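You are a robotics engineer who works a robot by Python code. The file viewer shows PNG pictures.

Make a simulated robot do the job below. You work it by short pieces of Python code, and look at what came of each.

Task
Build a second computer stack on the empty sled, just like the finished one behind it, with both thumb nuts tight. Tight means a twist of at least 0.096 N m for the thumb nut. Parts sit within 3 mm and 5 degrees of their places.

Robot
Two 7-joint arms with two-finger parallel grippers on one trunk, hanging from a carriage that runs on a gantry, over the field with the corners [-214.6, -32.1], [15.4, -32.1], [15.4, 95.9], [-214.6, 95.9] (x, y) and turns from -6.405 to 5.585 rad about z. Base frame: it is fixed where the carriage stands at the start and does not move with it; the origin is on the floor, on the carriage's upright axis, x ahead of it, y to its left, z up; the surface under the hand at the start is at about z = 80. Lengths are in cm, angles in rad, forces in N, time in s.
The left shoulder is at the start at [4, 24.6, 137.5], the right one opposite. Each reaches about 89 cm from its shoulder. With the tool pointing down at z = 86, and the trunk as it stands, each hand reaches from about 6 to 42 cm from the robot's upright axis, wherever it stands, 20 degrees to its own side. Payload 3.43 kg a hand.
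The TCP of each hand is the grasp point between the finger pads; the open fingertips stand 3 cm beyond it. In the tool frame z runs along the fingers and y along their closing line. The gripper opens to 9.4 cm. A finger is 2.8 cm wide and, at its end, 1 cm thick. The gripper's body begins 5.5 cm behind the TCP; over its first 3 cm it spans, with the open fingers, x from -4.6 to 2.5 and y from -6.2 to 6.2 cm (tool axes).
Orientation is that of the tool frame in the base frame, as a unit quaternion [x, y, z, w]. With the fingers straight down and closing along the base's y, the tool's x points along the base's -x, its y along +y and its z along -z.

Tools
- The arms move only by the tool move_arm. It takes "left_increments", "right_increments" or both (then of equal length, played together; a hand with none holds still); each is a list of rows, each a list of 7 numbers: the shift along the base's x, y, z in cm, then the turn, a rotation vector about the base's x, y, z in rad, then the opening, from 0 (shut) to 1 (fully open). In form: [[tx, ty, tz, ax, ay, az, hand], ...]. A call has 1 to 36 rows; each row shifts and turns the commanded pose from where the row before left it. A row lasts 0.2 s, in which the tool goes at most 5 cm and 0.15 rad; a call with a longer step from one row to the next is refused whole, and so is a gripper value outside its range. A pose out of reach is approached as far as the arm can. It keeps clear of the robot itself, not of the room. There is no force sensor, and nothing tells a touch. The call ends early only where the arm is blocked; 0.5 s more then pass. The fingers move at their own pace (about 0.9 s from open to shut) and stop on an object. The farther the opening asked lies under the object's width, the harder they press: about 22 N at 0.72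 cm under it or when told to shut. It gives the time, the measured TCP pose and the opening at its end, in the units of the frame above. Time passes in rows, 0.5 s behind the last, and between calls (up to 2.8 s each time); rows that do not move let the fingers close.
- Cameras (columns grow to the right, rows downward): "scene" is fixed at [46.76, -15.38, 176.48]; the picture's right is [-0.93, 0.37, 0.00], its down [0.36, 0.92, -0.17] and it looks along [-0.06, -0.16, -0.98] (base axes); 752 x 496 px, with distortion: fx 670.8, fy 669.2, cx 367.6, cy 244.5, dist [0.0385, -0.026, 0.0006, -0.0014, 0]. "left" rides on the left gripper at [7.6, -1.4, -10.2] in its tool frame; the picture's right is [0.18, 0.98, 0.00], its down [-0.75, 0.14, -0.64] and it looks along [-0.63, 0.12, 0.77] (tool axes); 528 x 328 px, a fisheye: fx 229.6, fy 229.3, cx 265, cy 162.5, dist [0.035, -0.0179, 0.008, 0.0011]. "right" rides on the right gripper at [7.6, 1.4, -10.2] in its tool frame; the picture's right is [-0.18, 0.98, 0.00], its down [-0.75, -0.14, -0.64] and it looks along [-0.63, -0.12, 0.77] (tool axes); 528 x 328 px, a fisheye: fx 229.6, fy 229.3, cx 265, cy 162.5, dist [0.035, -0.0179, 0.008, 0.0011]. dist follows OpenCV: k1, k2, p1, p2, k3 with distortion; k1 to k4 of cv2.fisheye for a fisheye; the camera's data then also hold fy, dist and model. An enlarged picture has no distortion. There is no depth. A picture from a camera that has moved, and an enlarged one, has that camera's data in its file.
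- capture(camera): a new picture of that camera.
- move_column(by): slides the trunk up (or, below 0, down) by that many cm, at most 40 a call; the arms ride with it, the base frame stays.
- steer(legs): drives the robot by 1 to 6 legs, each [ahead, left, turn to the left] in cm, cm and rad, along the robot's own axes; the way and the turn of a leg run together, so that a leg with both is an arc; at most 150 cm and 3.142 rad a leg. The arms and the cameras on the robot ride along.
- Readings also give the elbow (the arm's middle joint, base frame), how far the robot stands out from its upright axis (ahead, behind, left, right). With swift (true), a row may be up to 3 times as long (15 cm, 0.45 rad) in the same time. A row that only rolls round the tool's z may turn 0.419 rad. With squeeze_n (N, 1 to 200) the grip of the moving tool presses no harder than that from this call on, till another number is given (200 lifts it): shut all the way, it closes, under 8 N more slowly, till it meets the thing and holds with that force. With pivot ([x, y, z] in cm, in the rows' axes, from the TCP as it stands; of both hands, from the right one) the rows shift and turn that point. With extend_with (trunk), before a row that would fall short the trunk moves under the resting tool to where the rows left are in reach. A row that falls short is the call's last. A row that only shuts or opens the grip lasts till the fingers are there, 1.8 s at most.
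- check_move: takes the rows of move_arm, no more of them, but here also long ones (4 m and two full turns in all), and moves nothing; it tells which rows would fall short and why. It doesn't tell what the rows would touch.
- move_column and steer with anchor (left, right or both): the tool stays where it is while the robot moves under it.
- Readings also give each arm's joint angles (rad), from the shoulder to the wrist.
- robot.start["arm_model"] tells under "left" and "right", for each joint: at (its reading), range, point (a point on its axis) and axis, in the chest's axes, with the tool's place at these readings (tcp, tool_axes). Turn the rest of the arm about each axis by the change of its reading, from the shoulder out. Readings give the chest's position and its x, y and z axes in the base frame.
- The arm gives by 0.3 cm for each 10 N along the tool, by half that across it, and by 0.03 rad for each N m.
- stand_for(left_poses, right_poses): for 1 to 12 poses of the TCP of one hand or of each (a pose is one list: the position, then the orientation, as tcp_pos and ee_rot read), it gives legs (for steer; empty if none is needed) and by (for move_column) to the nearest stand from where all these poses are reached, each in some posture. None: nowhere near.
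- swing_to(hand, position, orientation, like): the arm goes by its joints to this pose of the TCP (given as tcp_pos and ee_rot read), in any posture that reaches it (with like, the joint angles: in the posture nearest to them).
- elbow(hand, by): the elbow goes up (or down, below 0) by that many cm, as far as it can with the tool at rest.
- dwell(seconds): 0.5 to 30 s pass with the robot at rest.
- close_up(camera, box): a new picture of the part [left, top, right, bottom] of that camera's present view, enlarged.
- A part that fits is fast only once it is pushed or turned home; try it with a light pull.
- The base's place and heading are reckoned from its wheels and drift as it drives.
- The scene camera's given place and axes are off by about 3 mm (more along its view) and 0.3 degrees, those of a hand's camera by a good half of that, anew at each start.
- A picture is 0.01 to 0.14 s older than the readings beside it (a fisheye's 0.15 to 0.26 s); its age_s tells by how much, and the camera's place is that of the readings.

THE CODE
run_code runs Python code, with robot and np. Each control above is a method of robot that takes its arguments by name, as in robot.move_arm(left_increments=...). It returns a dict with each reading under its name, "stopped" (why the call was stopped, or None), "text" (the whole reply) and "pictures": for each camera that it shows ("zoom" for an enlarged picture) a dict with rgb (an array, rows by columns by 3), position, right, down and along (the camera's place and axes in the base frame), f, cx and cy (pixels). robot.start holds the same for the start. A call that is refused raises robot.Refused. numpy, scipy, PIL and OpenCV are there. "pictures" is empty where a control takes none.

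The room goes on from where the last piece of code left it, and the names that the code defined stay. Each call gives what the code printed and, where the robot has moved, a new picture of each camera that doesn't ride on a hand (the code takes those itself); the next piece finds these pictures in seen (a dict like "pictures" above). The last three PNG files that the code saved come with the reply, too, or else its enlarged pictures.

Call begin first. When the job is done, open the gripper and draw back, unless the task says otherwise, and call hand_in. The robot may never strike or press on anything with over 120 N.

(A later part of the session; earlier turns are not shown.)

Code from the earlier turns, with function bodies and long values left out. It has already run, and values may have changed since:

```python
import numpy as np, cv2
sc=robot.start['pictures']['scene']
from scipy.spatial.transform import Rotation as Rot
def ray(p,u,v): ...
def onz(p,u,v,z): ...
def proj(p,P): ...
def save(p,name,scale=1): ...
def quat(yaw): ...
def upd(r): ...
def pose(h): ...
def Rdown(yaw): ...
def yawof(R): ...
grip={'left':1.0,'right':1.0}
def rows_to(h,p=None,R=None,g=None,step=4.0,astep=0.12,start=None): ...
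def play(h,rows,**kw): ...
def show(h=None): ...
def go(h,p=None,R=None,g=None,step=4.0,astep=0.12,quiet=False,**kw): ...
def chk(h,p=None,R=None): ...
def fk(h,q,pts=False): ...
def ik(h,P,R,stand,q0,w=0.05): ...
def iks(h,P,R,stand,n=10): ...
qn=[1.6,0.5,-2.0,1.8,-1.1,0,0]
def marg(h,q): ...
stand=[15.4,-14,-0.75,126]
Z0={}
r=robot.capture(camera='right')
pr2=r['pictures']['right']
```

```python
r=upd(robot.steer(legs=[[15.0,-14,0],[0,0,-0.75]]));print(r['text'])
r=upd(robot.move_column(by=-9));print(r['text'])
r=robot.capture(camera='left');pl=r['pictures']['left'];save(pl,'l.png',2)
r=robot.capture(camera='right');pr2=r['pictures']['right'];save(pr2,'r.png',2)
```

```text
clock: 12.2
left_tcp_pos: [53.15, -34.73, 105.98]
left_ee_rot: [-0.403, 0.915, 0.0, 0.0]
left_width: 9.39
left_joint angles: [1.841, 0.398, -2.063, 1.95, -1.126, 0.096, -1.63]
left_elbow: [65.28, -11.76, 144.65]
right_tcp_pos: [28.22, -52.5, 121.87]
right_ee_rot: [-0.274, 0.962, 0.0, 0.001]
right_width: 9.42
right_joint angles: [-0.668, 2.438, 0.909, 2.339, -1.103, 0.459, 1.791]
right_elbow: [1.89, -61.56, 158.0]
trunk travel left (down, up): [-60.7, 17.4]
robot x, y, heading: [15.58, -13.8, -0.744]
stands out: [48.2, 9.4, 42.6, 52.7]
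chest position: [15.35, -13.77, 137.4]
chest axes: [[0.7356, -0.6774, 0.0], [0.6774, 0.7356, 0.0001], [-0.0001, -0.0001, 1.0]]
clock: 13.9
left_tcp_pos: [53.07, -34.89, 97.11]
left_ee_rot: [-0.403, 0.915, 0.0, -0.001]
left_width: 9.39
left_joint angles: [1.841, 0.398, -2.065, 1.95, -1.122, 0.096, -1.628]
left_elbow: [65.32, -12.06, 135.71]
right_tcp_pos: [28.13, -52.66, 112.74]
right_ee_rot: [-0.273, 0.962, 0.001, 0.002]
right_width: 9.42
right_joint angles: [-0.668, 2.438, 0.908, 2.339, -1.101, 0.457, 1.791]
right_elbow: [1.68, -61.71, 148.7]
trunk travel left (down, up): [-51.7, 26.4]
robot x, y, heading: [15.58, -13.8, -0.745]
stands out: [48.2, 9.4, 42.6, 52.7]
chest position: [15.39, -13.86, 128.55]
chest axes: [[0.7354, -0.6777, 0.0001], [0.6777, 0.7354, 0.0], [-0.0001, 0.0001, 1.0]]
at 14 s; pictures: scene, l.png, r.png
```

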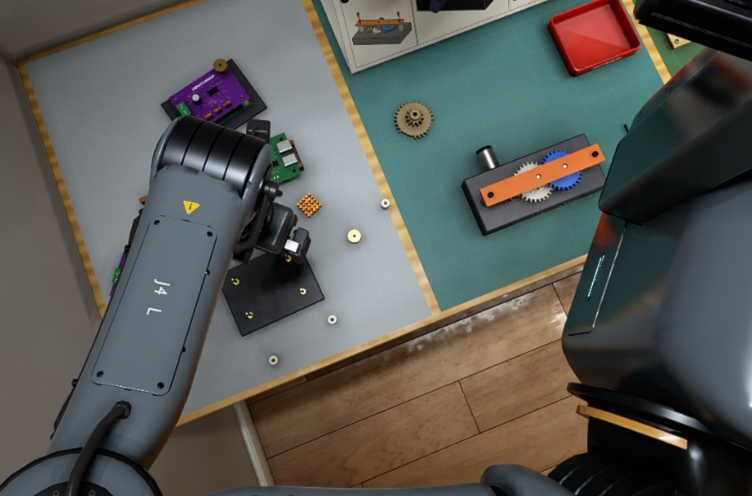

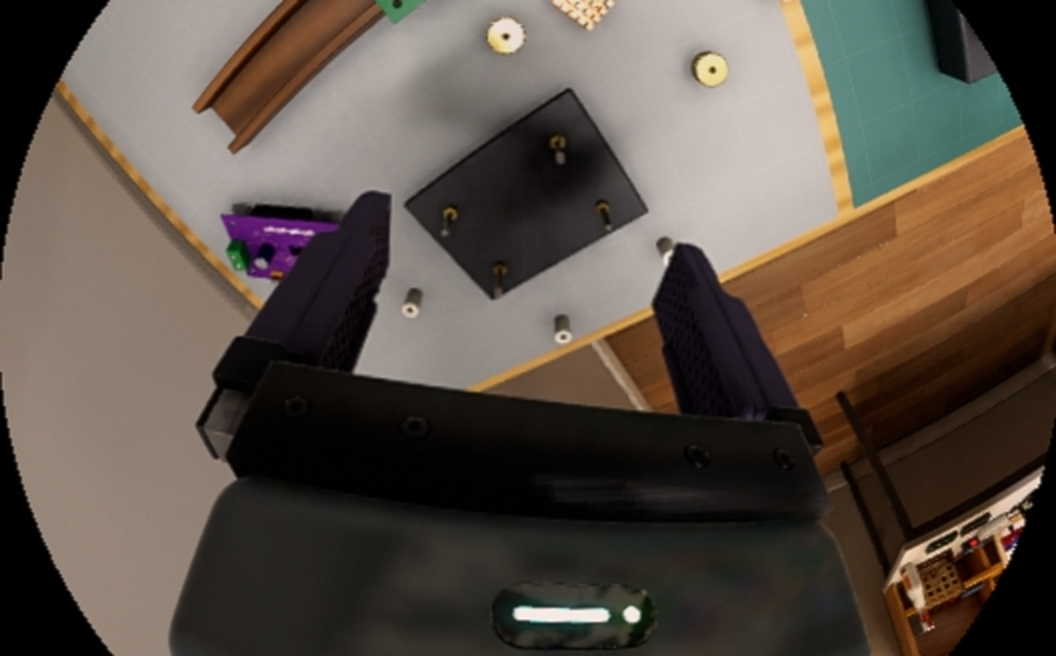

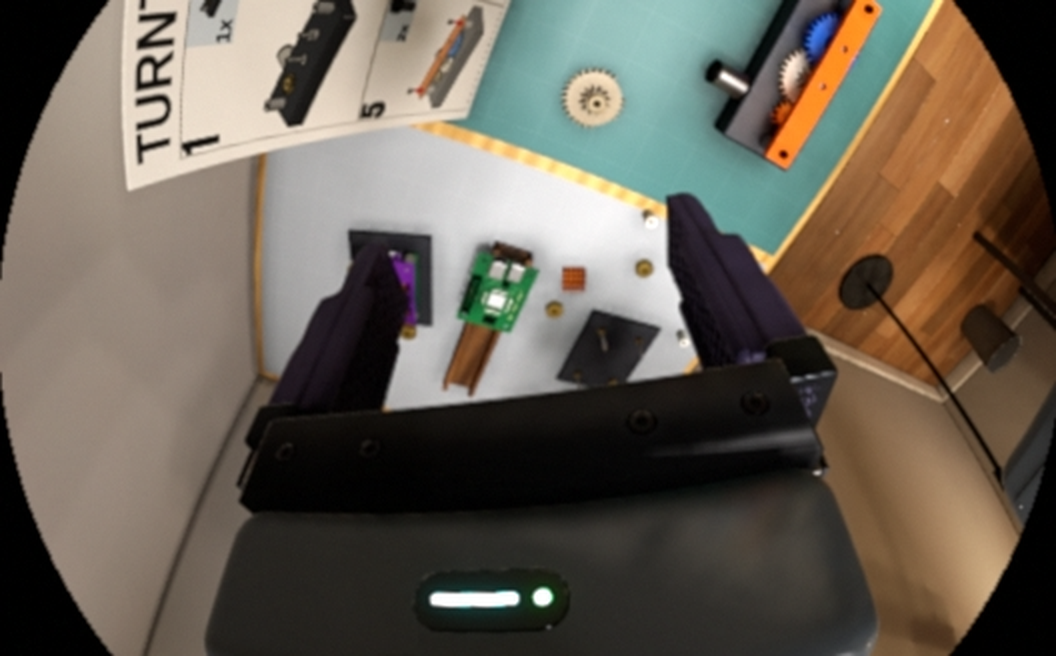

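```python
np.set_printoptions(precision=3,suppress=True)
def zoom(cam,box):
    r=robot.close_up(camera=cam,box=[float(x) for x in box]);p=r['pictures']['zoom'];p['text']=r['text'];return p
z1=zoom('left',[195,38,330,155]);print({k:v for k,v in z1.items() if k!='rgb'},z1['rgb'].shape)
z2=zoom('left',[100,92,188,147]);print({k:v for k,v in z2.items() if k!='rgb'})
z3=zoom('left',[240,55,328,110]);print({k:v for k,v in z3.items() if k!='rgb'})
print({k:v for k,v in pl.items() if k!='rgb'})
```

```text
{'position': array([ 49.01, -41.3 , 107.29]), 'right': array([-0.849,  0.529,  0.004]), 'down': array([0.408, 0.65 , 0.641]), 'along': array([ 0.337,  0.546, -0.767]), 'f': 792.4, 'cx': 274.2, 'cy': 521.3, 'age_s': 0.234, 'text': '3.45 times; it has an f, cx and cy of its own'} (528, 528, 3)
{'position': array([ 49.01, -41.3 , 107.29]), 'right': array([-0.849,  0.529,  0.004]), 'down': array([0.408, 0.65 , 0.641]), 'along': array([ 0.337,  0.546, -0.767]), 'f': 973.9, 'cx': 866.7, 'cy': 483.3, 'age_s': 0.234, 'text': '4.24 times; it has an f, cx and cy of its own'}
{'position': array([ 49.01, -41.3 , 107.29]), 'right': array([-0.849,  0.529,  0.004]), 'down': array([0.408, 0.65 , 0.641]), 'along': array([ 0.337,  0.546, -0.767]), 'f': 1260.0, 'cx': 147.3, 'cy': 735.3, 'age_s': 0.234, 'text': '5.49 times; it has an f, cx and cy of its own'}
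{'position': array([ 49.01, -41.3 , 107.29]), 'right': array([-0.849,  0.529,  0.004]), 'down': array([0.408, 0.65 , 0.641]), 'along': array([ 0.337,  0.546, -0.767]), 'f': 229.6, 'cx': 265.0, 'cy': 162.5, 'fy': 229.3, 'dist': array([ 0.035, -0.018,  0.008,  0.001]), 'model': 'fisheye', 'age_s': 0.234}
at 14 s; pictures: 040_zoom.png, 041_zoom.png, 042_zoom.png
```

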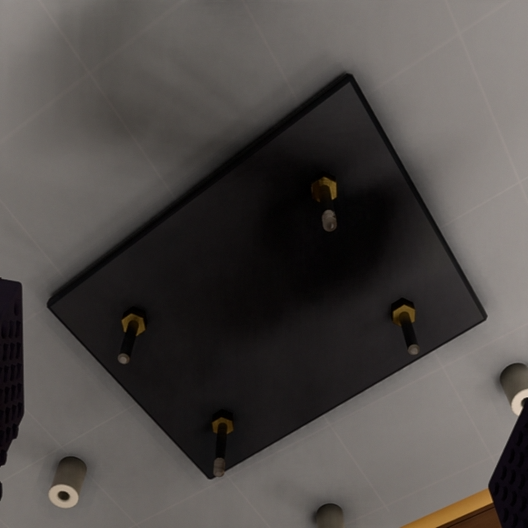

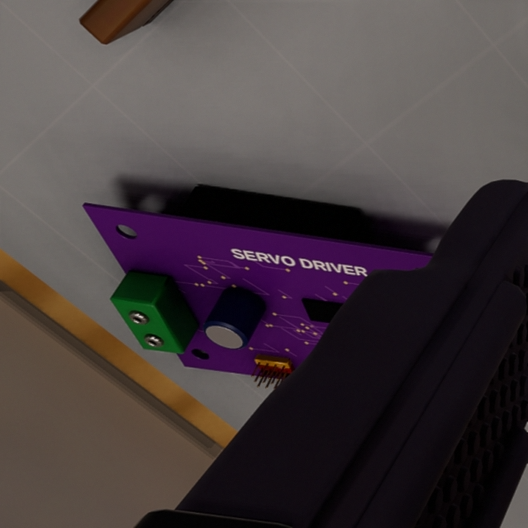

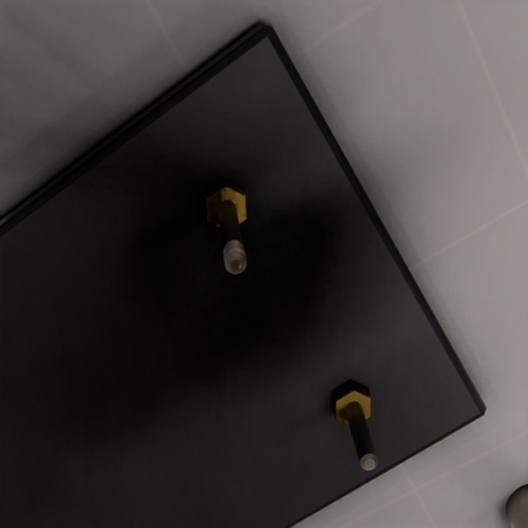

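```python
def gam(rgb,g=0.6,gain=1.0):
    return (255*np.clip(gain*(np.asarray(rgb)/255.),0,1)**g).astype(np.uint8)
def turn(h,dyaw,p=None,astep=0.3):
    # pure turn about base z (tool down), then shift
    n=int(np.ceil(abs(dyaw)/astep))
    if n: play(h,[[0,0,0,0,0,dyaw/n,grip[h]]]*n)
    if p is not None: go(h,p,quiet=True)
    show(h)
def cap(cam='left'):
    return robot.capture(camera=cam)['pictures'][cam]
def zat(P,s=45,cam='left',full=None):
    f=full if full is not None else cap(cam)
    u,v=proj(f,P);H,W=f['rgb'].shape[:2]
    b=[max(0,u-s),max(0,v-s),min(W,u+s),min(H,v+s)]
    z=zoom(cam,b);z['tcp']=pose(cam) if cam!='scene' else None
    return z
go('left',[55,-36,98])
try:
    turn('left',np.radians(270-47.5))
except robot.Refused as e: print(e)
f=cap();save(f,'l.png',2)
z=zat([54,-60,83],45,full=f);save(gam(z['rgb']),'z.png',2)
```

```text
left [ 55.   -35.84  97.94] yaw 47.54 z [-0.003, 0.001, -1.0] w 9.39 q [1.855, 0.4, -2.066, 1.887, -1.129, 0.138, -1.689] elb [65.24, -11.89, 136.27] t 14.6
left [ 55.11 -35.98  97.91] yaw -90.00 z [0.001, -0.001, -1.0] w 9.39 q [1.778, 0.431, -1.96, 1.871, -1.23, 0.093, 2.166] elb [65.99, -11.28, 134.19] t 17.6
at 18 s; pictures: scene, l.png, z.png
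```

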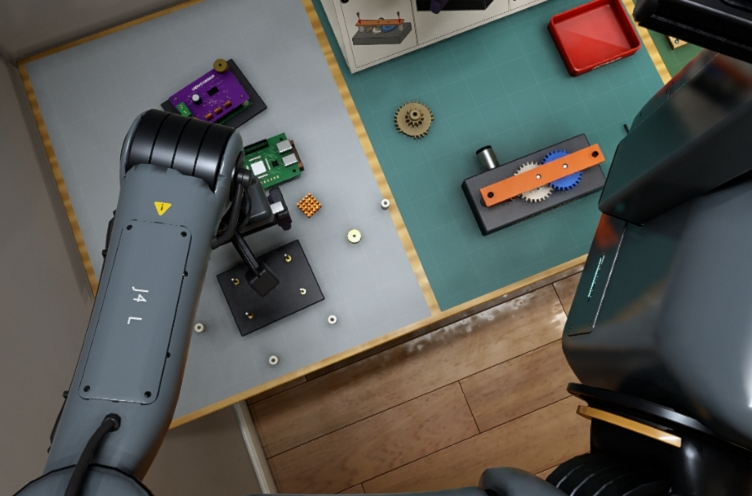

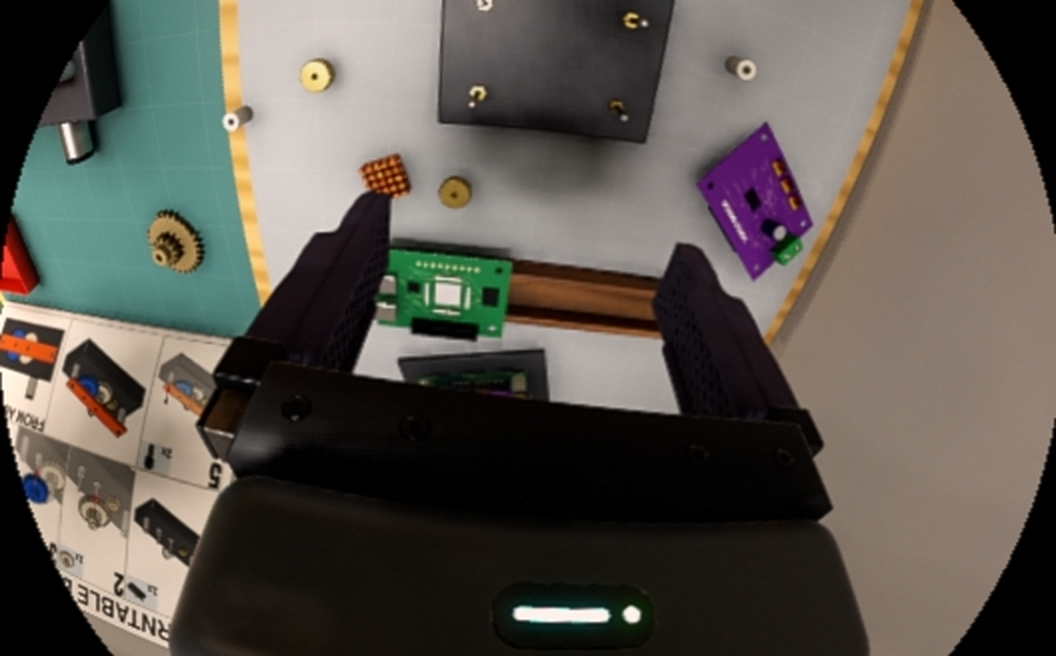

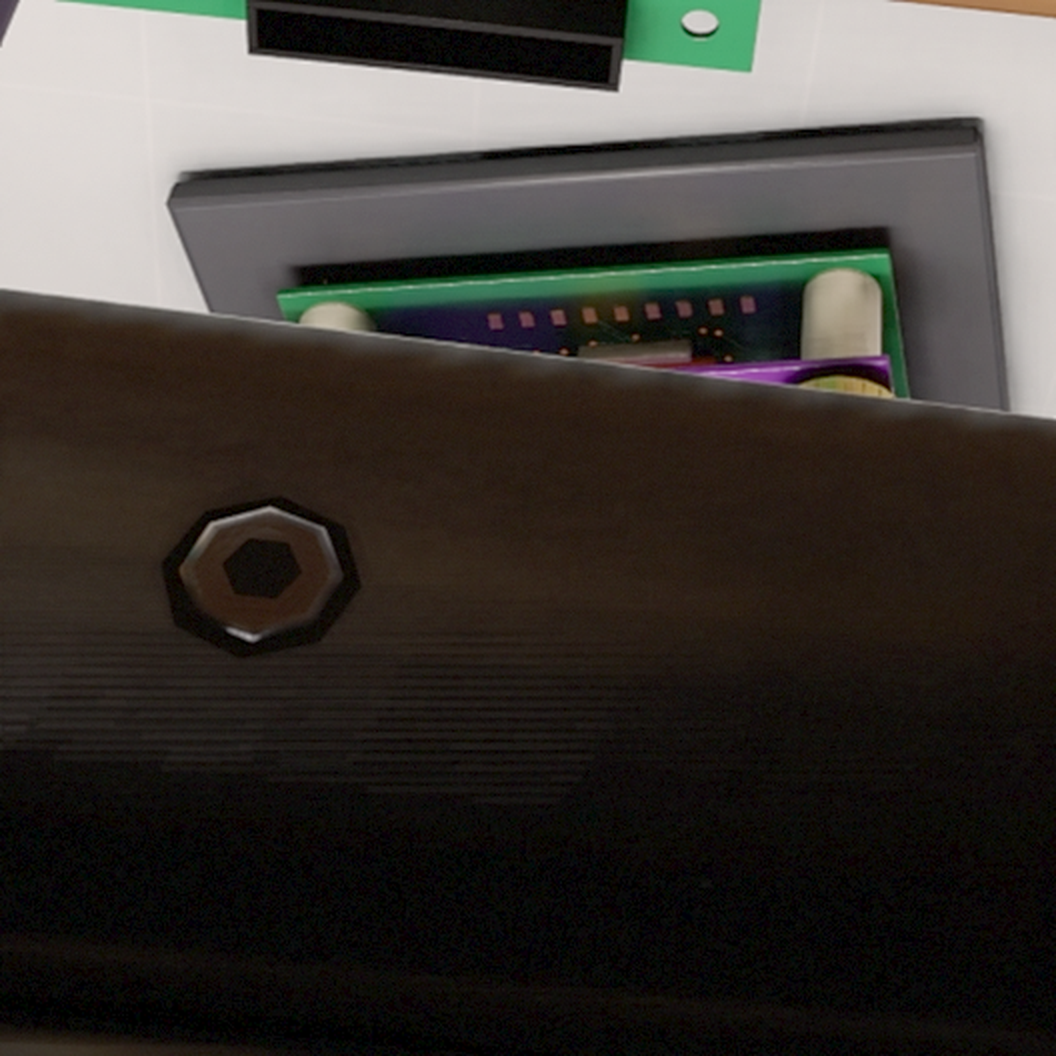

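```python
Rt=Rot.from_euler('x',-np.radians(50))*Rdown(-np.pi/2)
print(Rt.as_matrix())
r=chk('left',[53.5,-50,93],Rt)
if 'every row' in r['text']:
    go('left',[53.5,-50,93],Rt,step=3)
    f=cap();save(f,'l.png',2)
    z=zat([54,-60,83],55,full=f);save(gam(z['rgb'])[::-1,::-1],'z.png',2);Zfin1=z
```

```text
[[-0.     1.     0.   ]
 [ 0.643  0.    -0.766]
 [-0.766 -0.    -0.643]]
every row is in reach
left [ 53.28 -49.92  93.23] yaw -89.98 z [0.006, -0.766, -0.643] w 9.39 q [1.419, 0.559, -1.981, 1.84, -0.218, -0.489, 1.648] elb [67.54, -6.98, 122.43] t 19.7
at 20 s; pictures: scene, l.png, z.png
```

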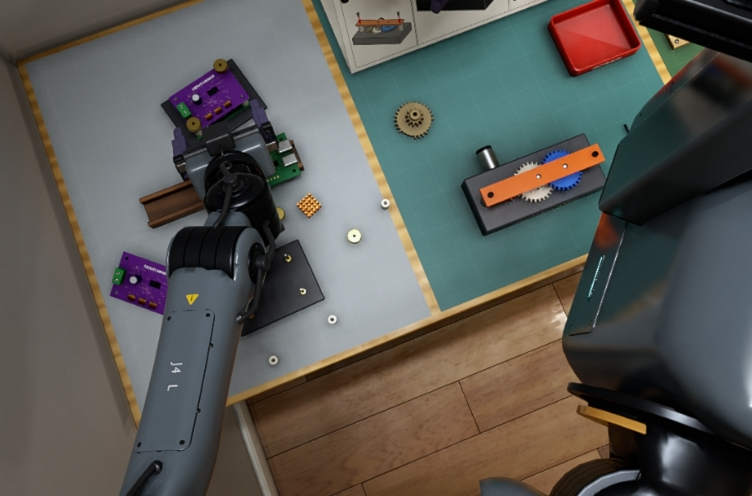

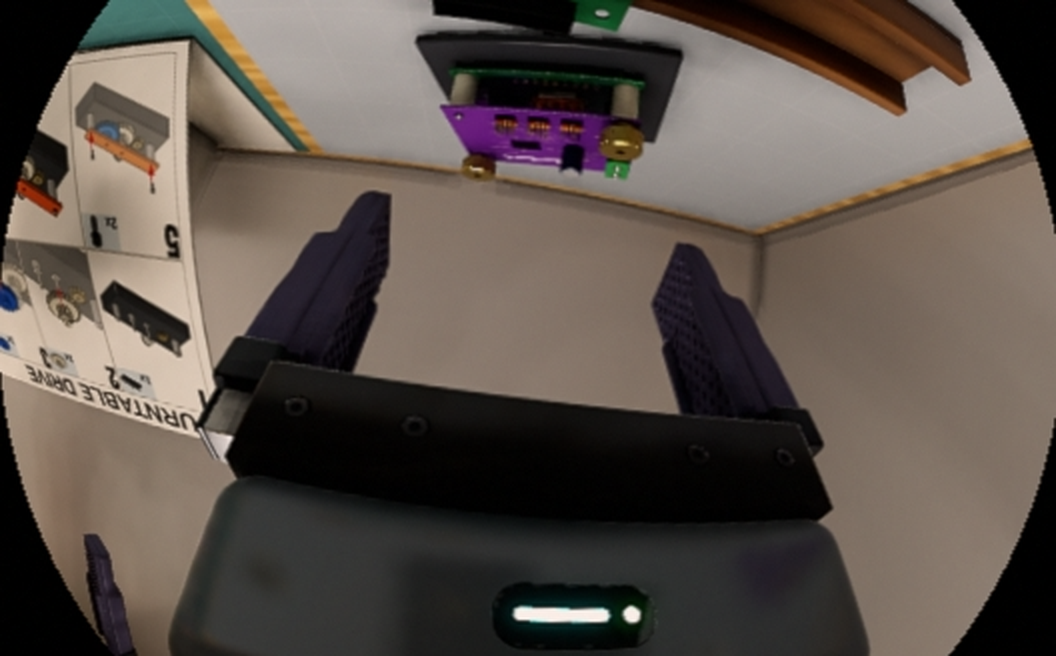

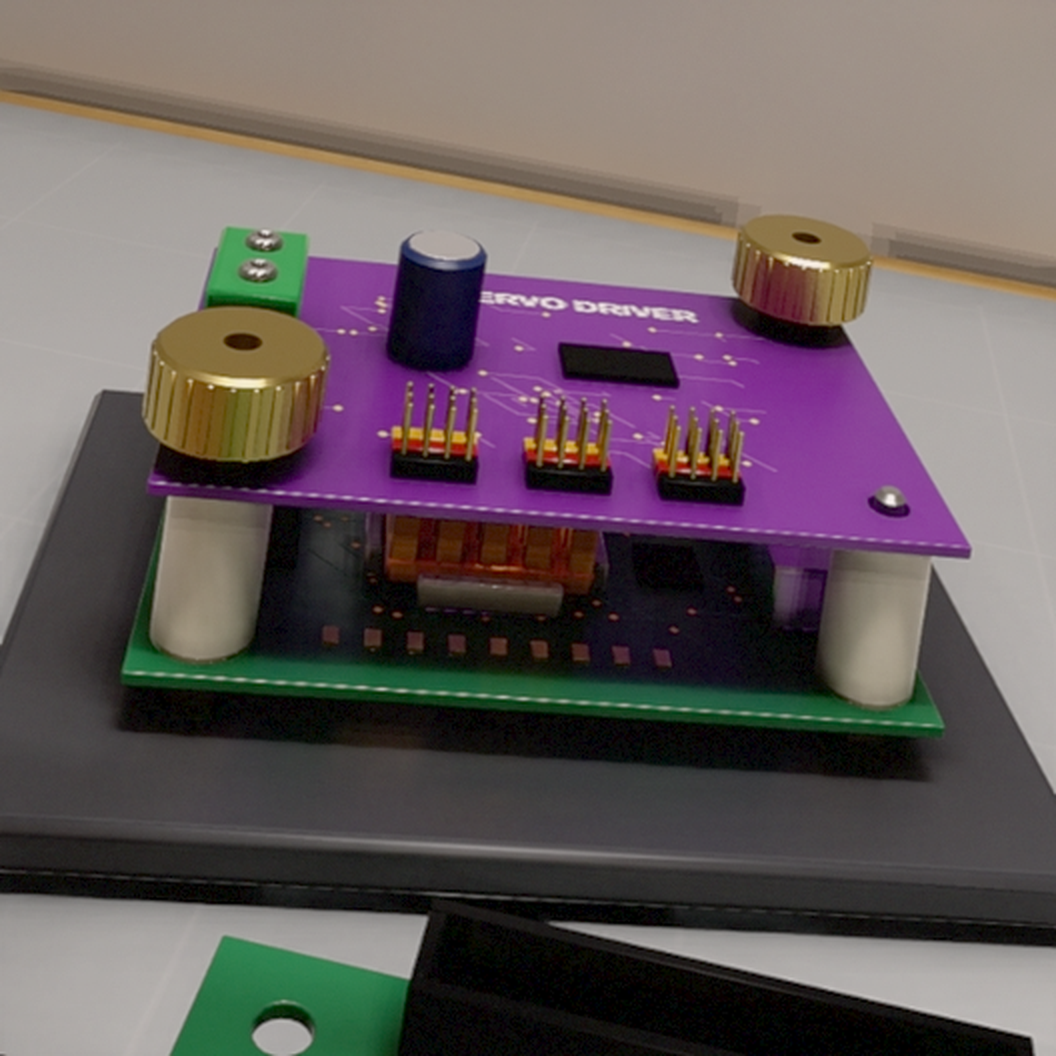

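```python
Rt=Rot.from_euler('z',0.2)*Rot.from_euler('x',-np.radians(62))*Rdown(-np.pi/2)
r=chk('left',[53.0,-51,91.5],Rt)
if 'every row' in r['text']:
    go('left',[53.0,-51,91.5],Rt,step=2,astep=0.08)
    f=cap();Ffin2=f
    z=zat([54,-60,84],62,full=f);save(gam(z['rgb'])[::-1,::-1],'z.png',2);Zfin2=z
    z=zat([57.5,-56.5,84],35,full=f);save(gam(z['rgb'])[::-1,::-1],'z2.png',2);Zfin3=z
    save(f,'l.png',2)
```

```text
every row is in reach
left [ 53.17 -50.9   91.29] yaw -78.23 z [0.171, -0.866, -0.47] w 9.39 q [1.267, 0.515, -2.053, 1.803, 0.25, -0.7, 1.454] elb [65.92, -7.56, 117.77] t 21.0
at 21 s; pictures: scene, z.png, z2.png, l.png
```

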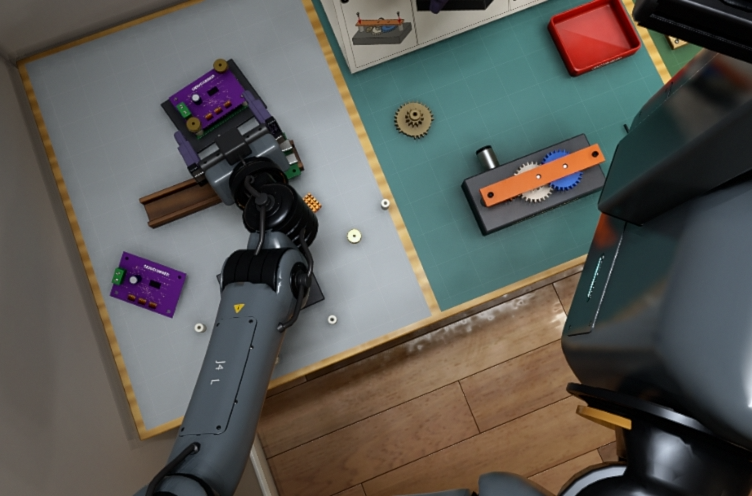

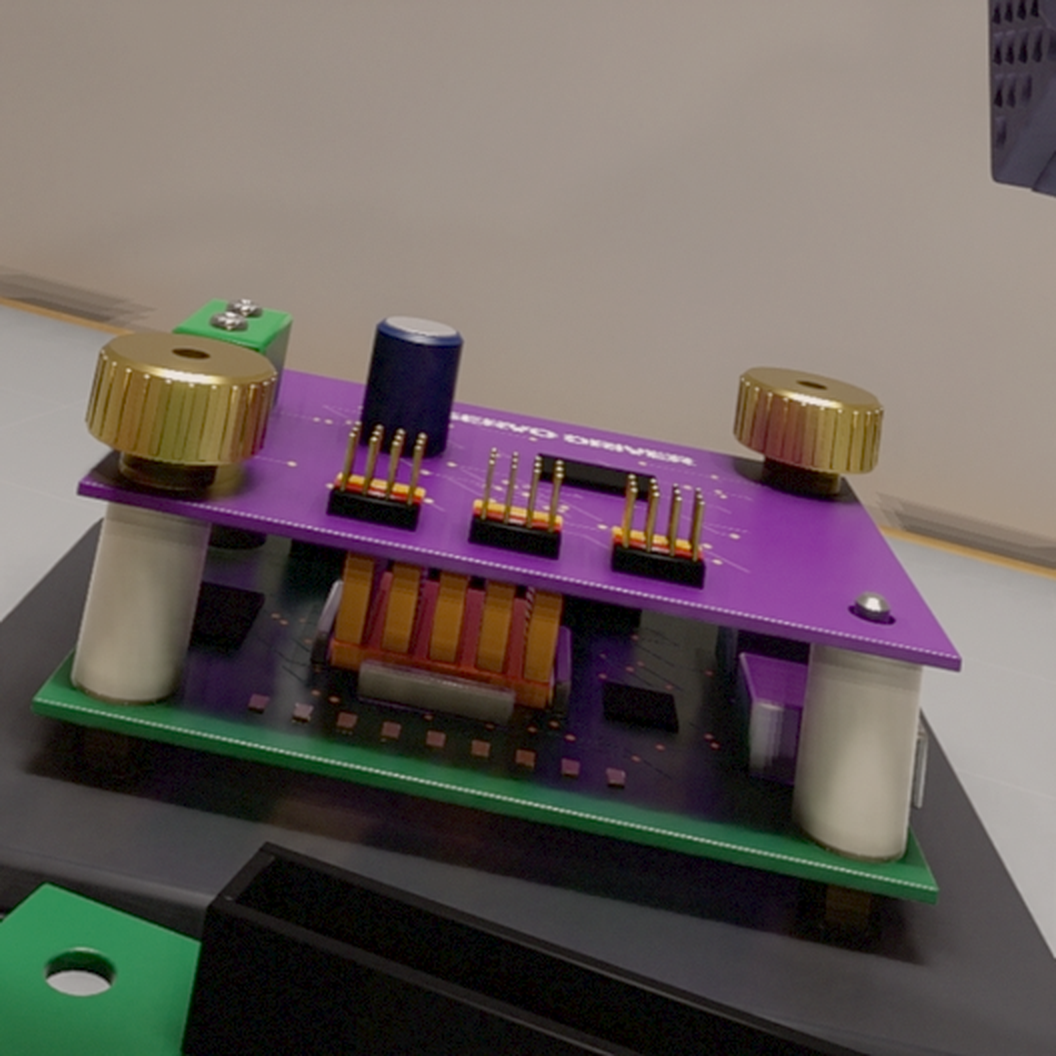

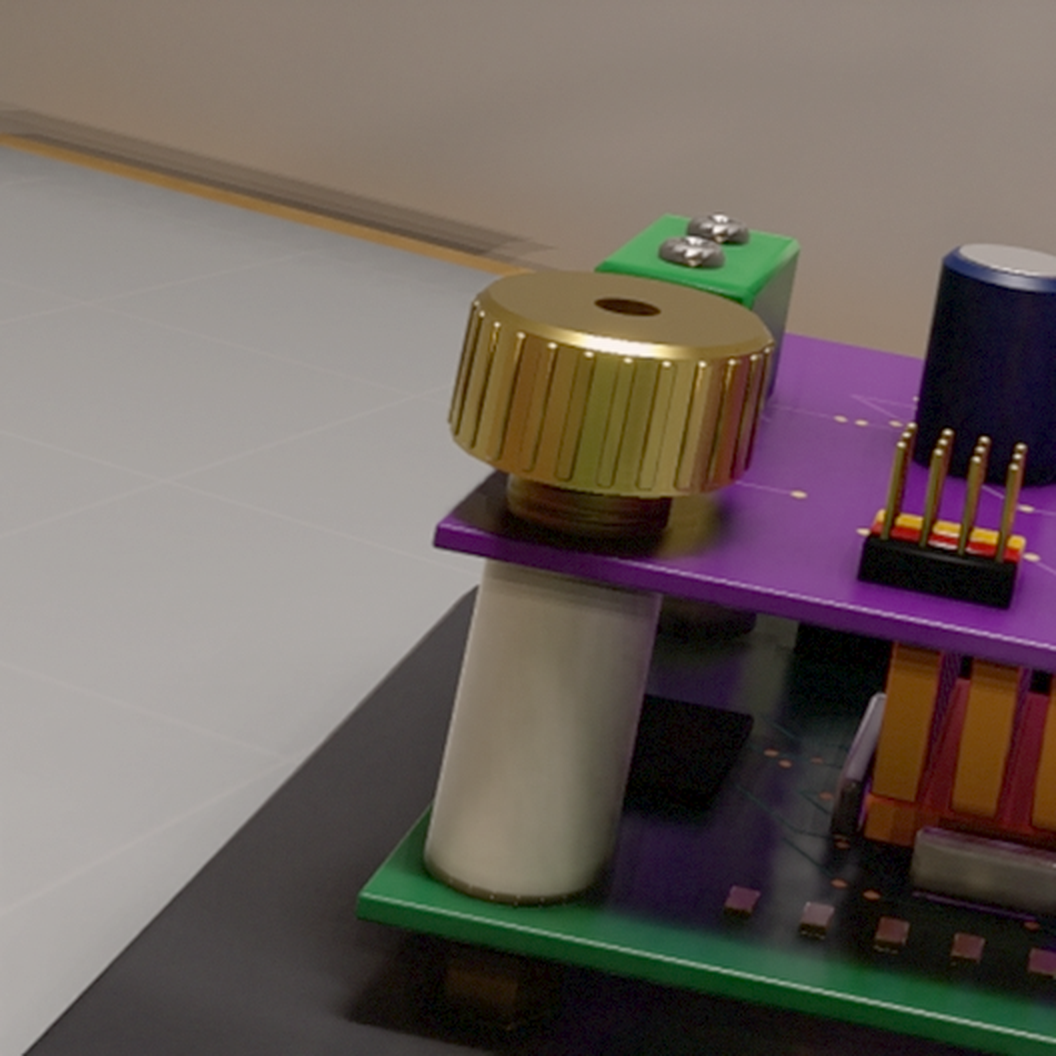

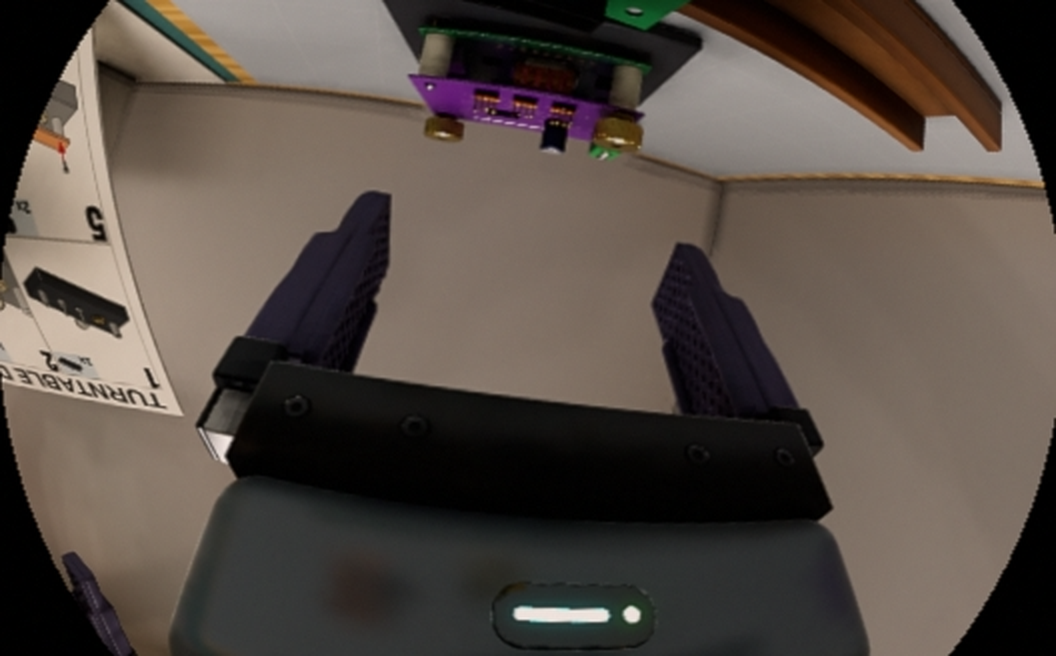

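```python
go('left',[53.5,-46,97],step=2)
go('left',[55.5,-33,94],Rdown(-np.pi/2))
def tri(obs):
    A=np.zeros((3,3));b=np.zeros(3)
    for p,u,v in obs:
        d=ray(p,u,v);M=np.eye(3)-np.outer(d,d);A+=M;b+=M@np.array(p['position'])
    P=np.linalg.solve(A,b)
    return P,[float(np.linalg.norm(np.cross(P-np.array(p['position']),ray(p,u,v)))) for p,u,v in obs]
s4=dict(position=sc['position'],right=sc['right'],down=sc['down'],along=sc['along'],f=2775.9,cx=758.0,cy=80.8)
for n,a,b in (('A',(330,224),(418,124)),('B',(413,350),(483,266)),('C',(220,472),(258,366)),('D',(124,358),(200,225)),('Ah',(324,190),(430,138)),('Bh',(404,314),(490,274)),('Ch',(222,425),(275,373)),('Dh',(133,324),(216,235))):
    print(n,tri([(z1,*a),(s4,*b)]))
f=cap();save(f,'l.png',2)
z=zat([55.7,-30.3,82],75,full=f);save(gam(z['rgb']),'z.png',2)
```

```text
left [ 53.42 -46.17  97.16] yaw -78.28 z [0.169, -0.866, -0.471] w 9.39 q [1.358, 0.696, -2.037, 2.058, 0.185, -0.761, 1.449] elb [68.0, -1.9, 121.26] t 22.3
left [ 55.43 -33.1   93.78] yaw -90.00 z [0.001, -0.001, -1.0] w 9.39 q [1.681, 0.499, -1.976, 1.909, -1.208, -0.024, 2.131] elb [67.15, -9.48, 130.57] t 24.7
A (array([ 51.921, -33.423,  83.885]), [0.03321165705972492, 0.03321165705971794])
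B (array([ 51.64 , -28.176,  83.431]), [0.002315758352804447, 0.0023157583528062844])
C (array([ 59.72 , -27.735,  83.933]), [0.025657877067656463, 0.025657877067660744])
D (array([ 60.024, -33.011,  83.334]), [0.01025524267244323, 0.010255242672445727])
Ah (array([ 51.908, -33.42 ,  80.75 ]), [0.005537159105983235, 0.00553715910597722])
Bh (array([ 51.62 , -28.187,  80.79 ]), [0.029518259362924668, 0.02951825936290997])
Ch (array([ 59.75 , -27.738,  80.761]), [0.024316502962029626, 0.024316502962024967])
Dh (array([ 60.035, -32.992,  80.739]), [0.03502453353828964, 0.03502453353829838])
at 25 s; pictures: scene, l.png, z.png
```

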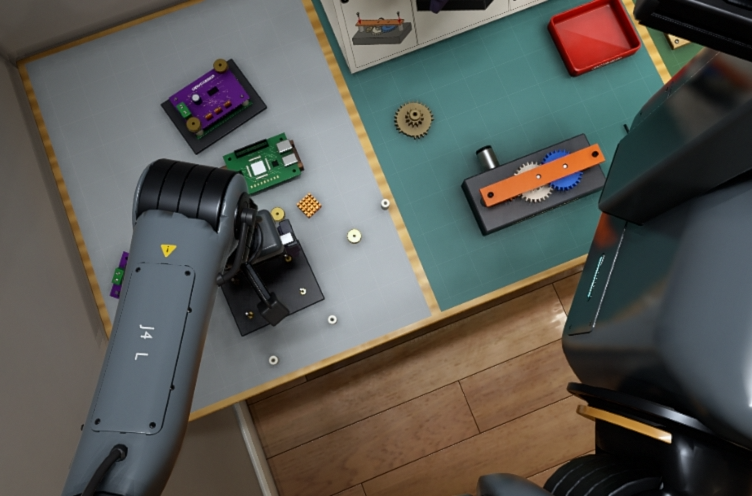

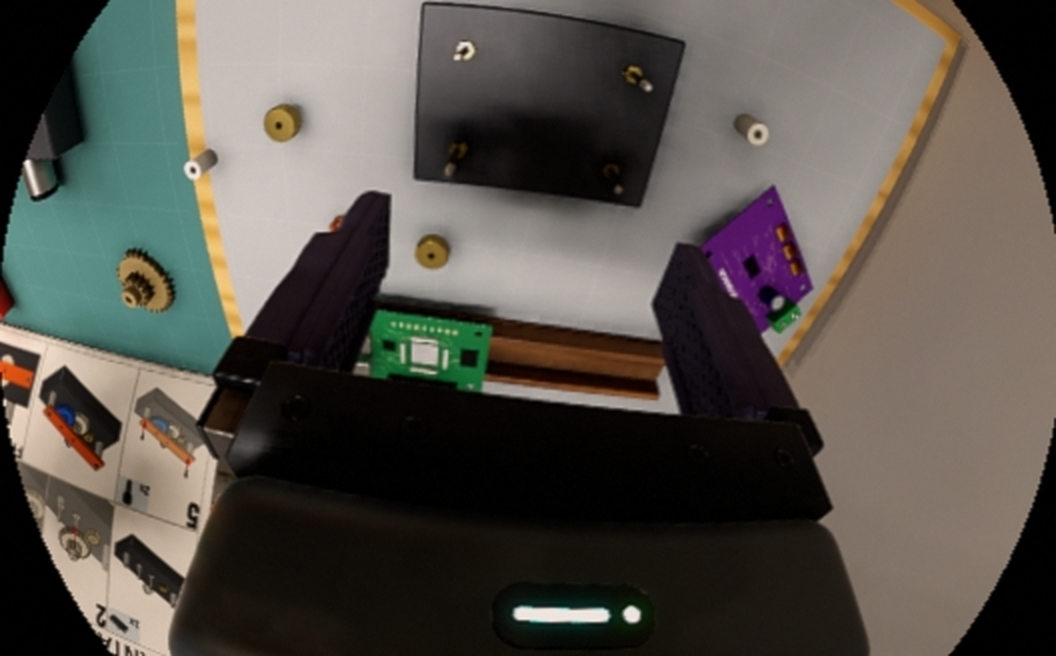

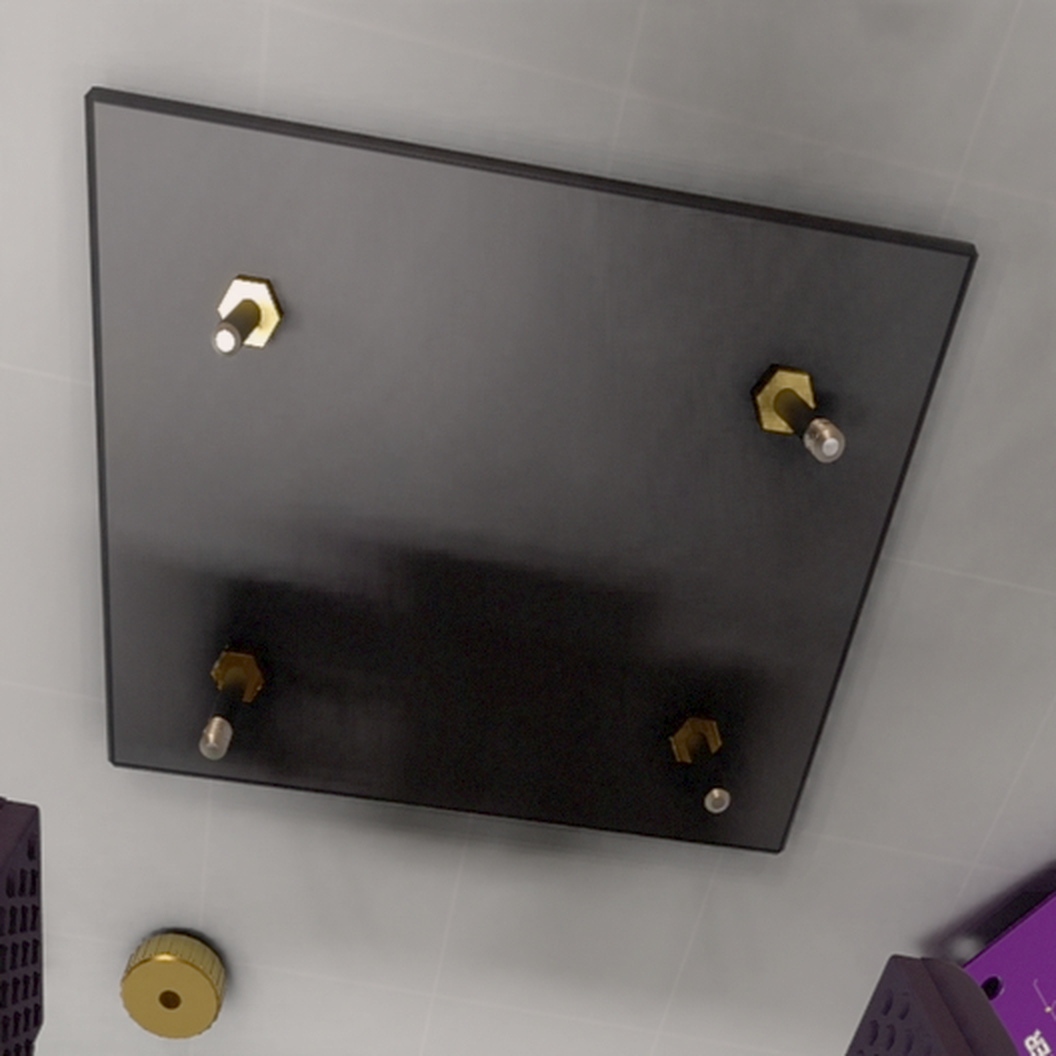

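```python
s3=dict(s4,f=3028.2,cx=859.9,cy=562.4)
F={'A':[51.92,-33.42,83.9],'B':[51.63,-28.18,83.4],'C':[59.73,-27.74,83.9],'D':[60.03,-33.0,83.4]}
for n,uv in dict(GA=(470,86),GB=(528,229),GC=(294,320),GD=(238,176)).items(): F[n]=onz(s3,*uv,81.8)
F['N1']=onz(sc,277.5,214,80.9);F['N2']=onz(sc,353.5,235,80.9)
for n,uv in dict(S1=(385,202.5),S2=(332,319),S3=(272.5,360),S4=(198,327.5)).items(): F[n]=onz(sc,*uv,81.8)
F['HS']=onz(sc,309,204,81)
F['PC']=onz(sc,148,284,80.5)
F={k:np.array(v) for k,v in F.items()};print(F)
# mask of gripper in left camera (open)
occ=np.zeros((328,528),np.uint8)
cv2.fillPoly(occ,[np.array([(183,94),(197,95),(195,140),(180,186),(340,205),(325,150),(339,120),(352,122),(410,205),(440,328),(80,328),(98,200),(155,115)])],1)
def visible(f,P):
    q=np.array(P)-f['position']
    if q@f['along']<3: return False
    u,v=proj(f,P)
    return 40<u<490 and 10<v<300 and not occ[int(v),int(u)]
VIEWS=[]
def survey(names=None,s=30):
    f=cap();V=dict(tcp=pose('left'),full=f,z={})
    for n in (names or F):
        if visible(f,F[n]): V['z'][n]=zat(F[n],s if n!='PC' else 55,full=f)
    VIEWS.append(V);print(len(VIEWS)-1,list(V['z']))
    return V
survey()
go('left',[52,-43,92]);survey()
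turn('left',-np.pi/2,[50,-46,92]);survey()
go('left',[54,-30,91]);survey()
go('left',[44,-34,91]);survey()
turn('left',-np.pi/2,[55,-28,91]);survey()
go('left',[50,-44,92]);survey()
```

```text
{'A': array([ 51.92, -33.42,  83.9 ]), 'B': array([ 51.63, -28.18,  83.4 ]), 'C': array([ 59.73, -27.74,  83.9 ]), 'D': array([ 60.03, -33.  ,  83.4 ]), 'GA': array([ 46.598, -50.288,  81.8  ]), 'GB': array([ 46.538, -45.061,  81.8  ]), 'GC': array([ 54.608, -45.002,  81.8  ]), 'GD': array([ 54.665, -50.208,  81.8  ]), 'N1': array([ 51.066, -40.105,  80.9  ]), 'N2': array([ 41.922, -33.113,  80.9  ]), 'S1': array([ 35.966, -35.734,  81.8  ]), 'S2': array([ 49.174, -22.855,  81.8  ]), 'S3': array([ 58.878, -20.619,  81.8  ]), 'S4': array([ 66.973, -28.686,  81.8  ]), 'HS': array([ 46.273, -39.79 ,  81.   ]), 'PC': array([ 71.828, -37.376,  80.5  ])}
0 ['A', 'B', 'C', 'D', 'GC', 'N1', 'N2', 'S1', 'S4', 'PC']
left [ 52.11 -42.96  92.02] yaw -89.92 z [0.001, 0.001, -1.0] w 9.39 q [1.618, 0.194, -1.951, 1.567, -1.201, 0.047, 2.119] elb [62.45, -18.37, 129.0] t 25.7
1 ['GA', 'GB', 'GC', 'GD', 'N1', 'HS', 'PC']
left [ 50.2  -45.96  91.69] yaw 179.77 z [0.002, -0.0, -1.0] w 9.39 q [1.756, 0.023, -2.168, 1.51, -0.99, 0.218, 0.667] elb [58.6, -22.36, 132.83] t 28.0
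2 ['A', 'B', 'GA', 'GB', 'GC', 'GD', 'N1', 'S2', 'HS']
left [ 53.75 -29.82  91.28] yaw 179.89 z [0.002, -0.002, -1.0] w 9.39 q [1.803, 0.468, -2.217, 2.035, -0.998, -0.044, 0.656] elb [66.4, -9.64, 133.72] t 29.4
3 ['A', 'B', 'C', 'D', 'GA', 'GC', 'GD', 'N2', 'S3']
left [ 43.93 -34.12  91.24] yaw -180.00 z [0.004, 0.0, -1.0] w 9.39 q [1.724, 0.206, -2.087, 2.018, -1.072, -0.065, 0.927] elb [62.82, -17.91, 131.81] t 30.4
4 ['GA', 'GB', 'GD', 'N1', 'N2', 'S1', 'S2', 'HS']
left [ 55.04 -27.97  90.71] yaw 90.00 z [-0.003, 0.0, -1.0] w 9.39 q [1.763, 0.55, -2.203, 2.044, -1.023, -0.082, -0.981] elb [67.56, -6.97, 132.47] t 33.4
5 ['A', 'B', 'C', 'D', 'N2', 'S1', 'S2', 'S3', 'S4']
left [ 50.06 -43.97  92.32] yaw 90.00 z [0.001, 0.001, -1.0] w 9.39 q [1.7, 0.105, -2.063, 1.576, -1.094, 0.127, -0.929] elb [60.43, -20.58, 131.58] t 34.8
6 ['A', 'GA', 'GB', 'GC', 'GD', 'N1', 'N2', 'HS', 'PC']
at 35 s; pictures: scene, 137_zoom.png, 138_zoom.png, 139_zoom.png
```

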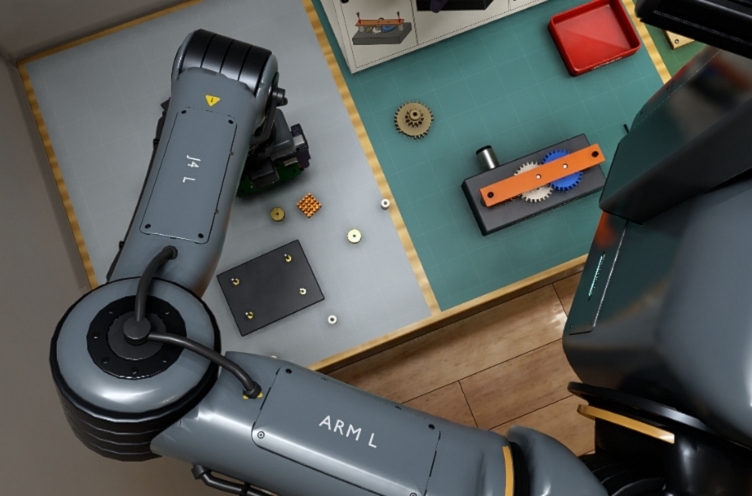

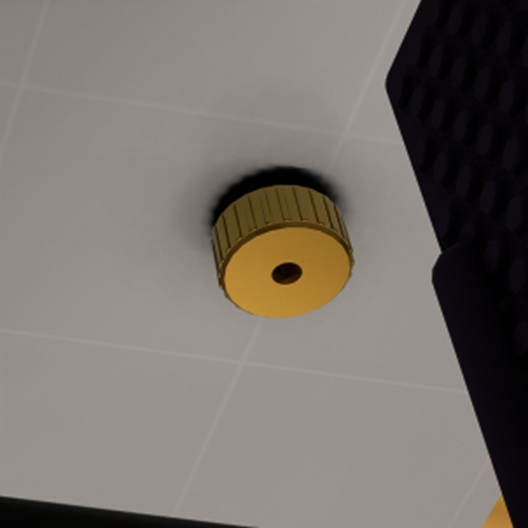

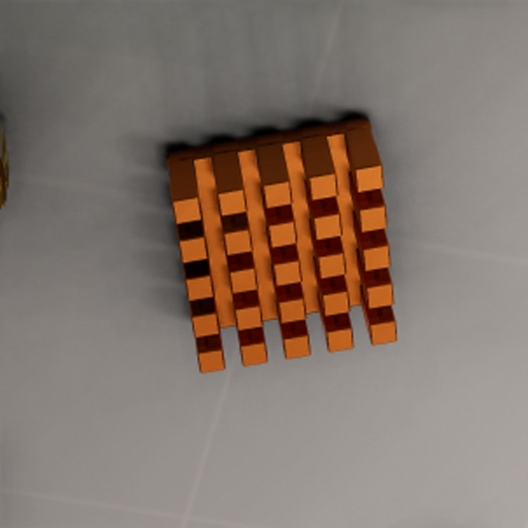

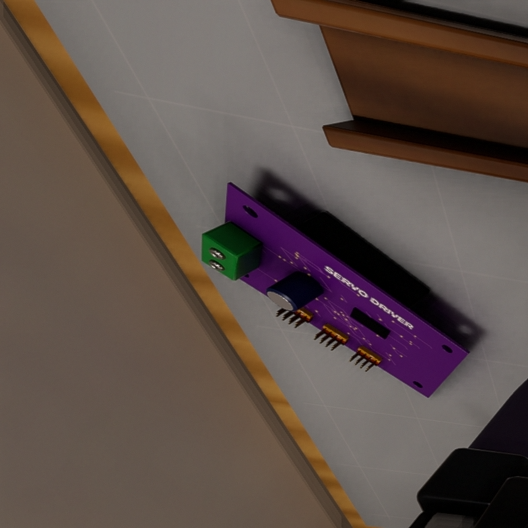

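```python
go('left',[55,-30,92])
turn('left',-np.radians(85),[56,-31,91]);survey()
turn('left',np.radians(35),[68,-38,91]);survey()
def ortho(p,C,half=1.0,n=120,ex=(1,0,0),ey=(0,1,0)):
    # rectified view of the plane through C; columns along ex, rows along -ey
    t=np.linspace(-half,half,n);X,Y=np.meshgrid(t,-t)
    P=np.array(C)+X[...,None]*np.array(ex)+Y[...,None]*np.array(ey)
    q=P-np.array(p['position']);zc=q@np.array(p['along'])
    u=p['cx']+p['f']*(q@np.array(p['right']))/zc;v=p['cy']+p['f']*(q@np.array(p['down']))/zc
    return cv2.remap(np.ascontiguousarray(p['rgb']),u.astype(np.float32),v.astype(np.float32),cv2.INTER_CUBIC)
def montage(tiles,cols):
    h,w=tiles[0].shape[:2];rows=(len(tiles)+cols-1)//cols
    M=np.zeros((rows*(h+2),cols*(w+2),3),np.uint8)
    for i,t in enumerate(tiles): M[(i//cols)*(h+2):(i//cols)*(h+2)+h,(i%cols)*(w+2):(i%cols)*(w+2)+w]=t
    return M
def label(t,s,cross=True):
    t=np.ascontiguousarray(t);h,w=t.shape[:2]
    cv2.putText(t,s,(2,12),cv2.FONT_HERSHEY_SIMPLEX,0.4,(255,60,60),1)
    if cross: cv2.drawMarker(t,(w//2,h//2),(255,0,0),cv2.MARKER_CROSS,8,1)
    return t
tiles=[label(gam(ortho(V['z'][n],F[n],1.0)),f'{n} v{i}') for n in F if n not in('PC','HS') for i,V in enumerate(VIEWS) if n in V['z']]
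save(montage(tiles,9),'m.png')
save(gam(VIEWS[-1]['z']['PC']['rgb']),'z.png',2)
```

```text
left [ 54.92 -30.14  91.79] yaw 89.84 z [-0.0, -0.003, -1.0] w 9.39 q [1.759, 0.51, -2.155, 1.997, -1.054, -0.045, -0.97] elb [67.33, -8.7, 132.81] t 36.0
left [ 55.94 -31.01  90.99] yaw 5.04 z [-0.002, 0.002, -1.0] w 9.39 q [1.798, 0.466, -2.231, 1.95, -0.981, -0.003, -2.466] elb [66.7, -9.93, 133.49] t 38.0
7 ['A', 'B', 'C', 'D', 'GC', 'GD', 'N1', 'S2', 'S4', 'PC']
left [ 67.55 -37.83  90.86] yaw 39.62 z [-0.004, 0.001, -1.0] w 9.39 q [1.707, 0.391, -2.173, 1.424, -1.04, 0.206, -2.224] elb [65.62, -12.4, 131.0] t 40.3
8 ['A', 'B', 'C', 'D', 'S2', 'S3', 'S4', 'PC']
at 40 s; pictures: scene, m.png, z.png
```

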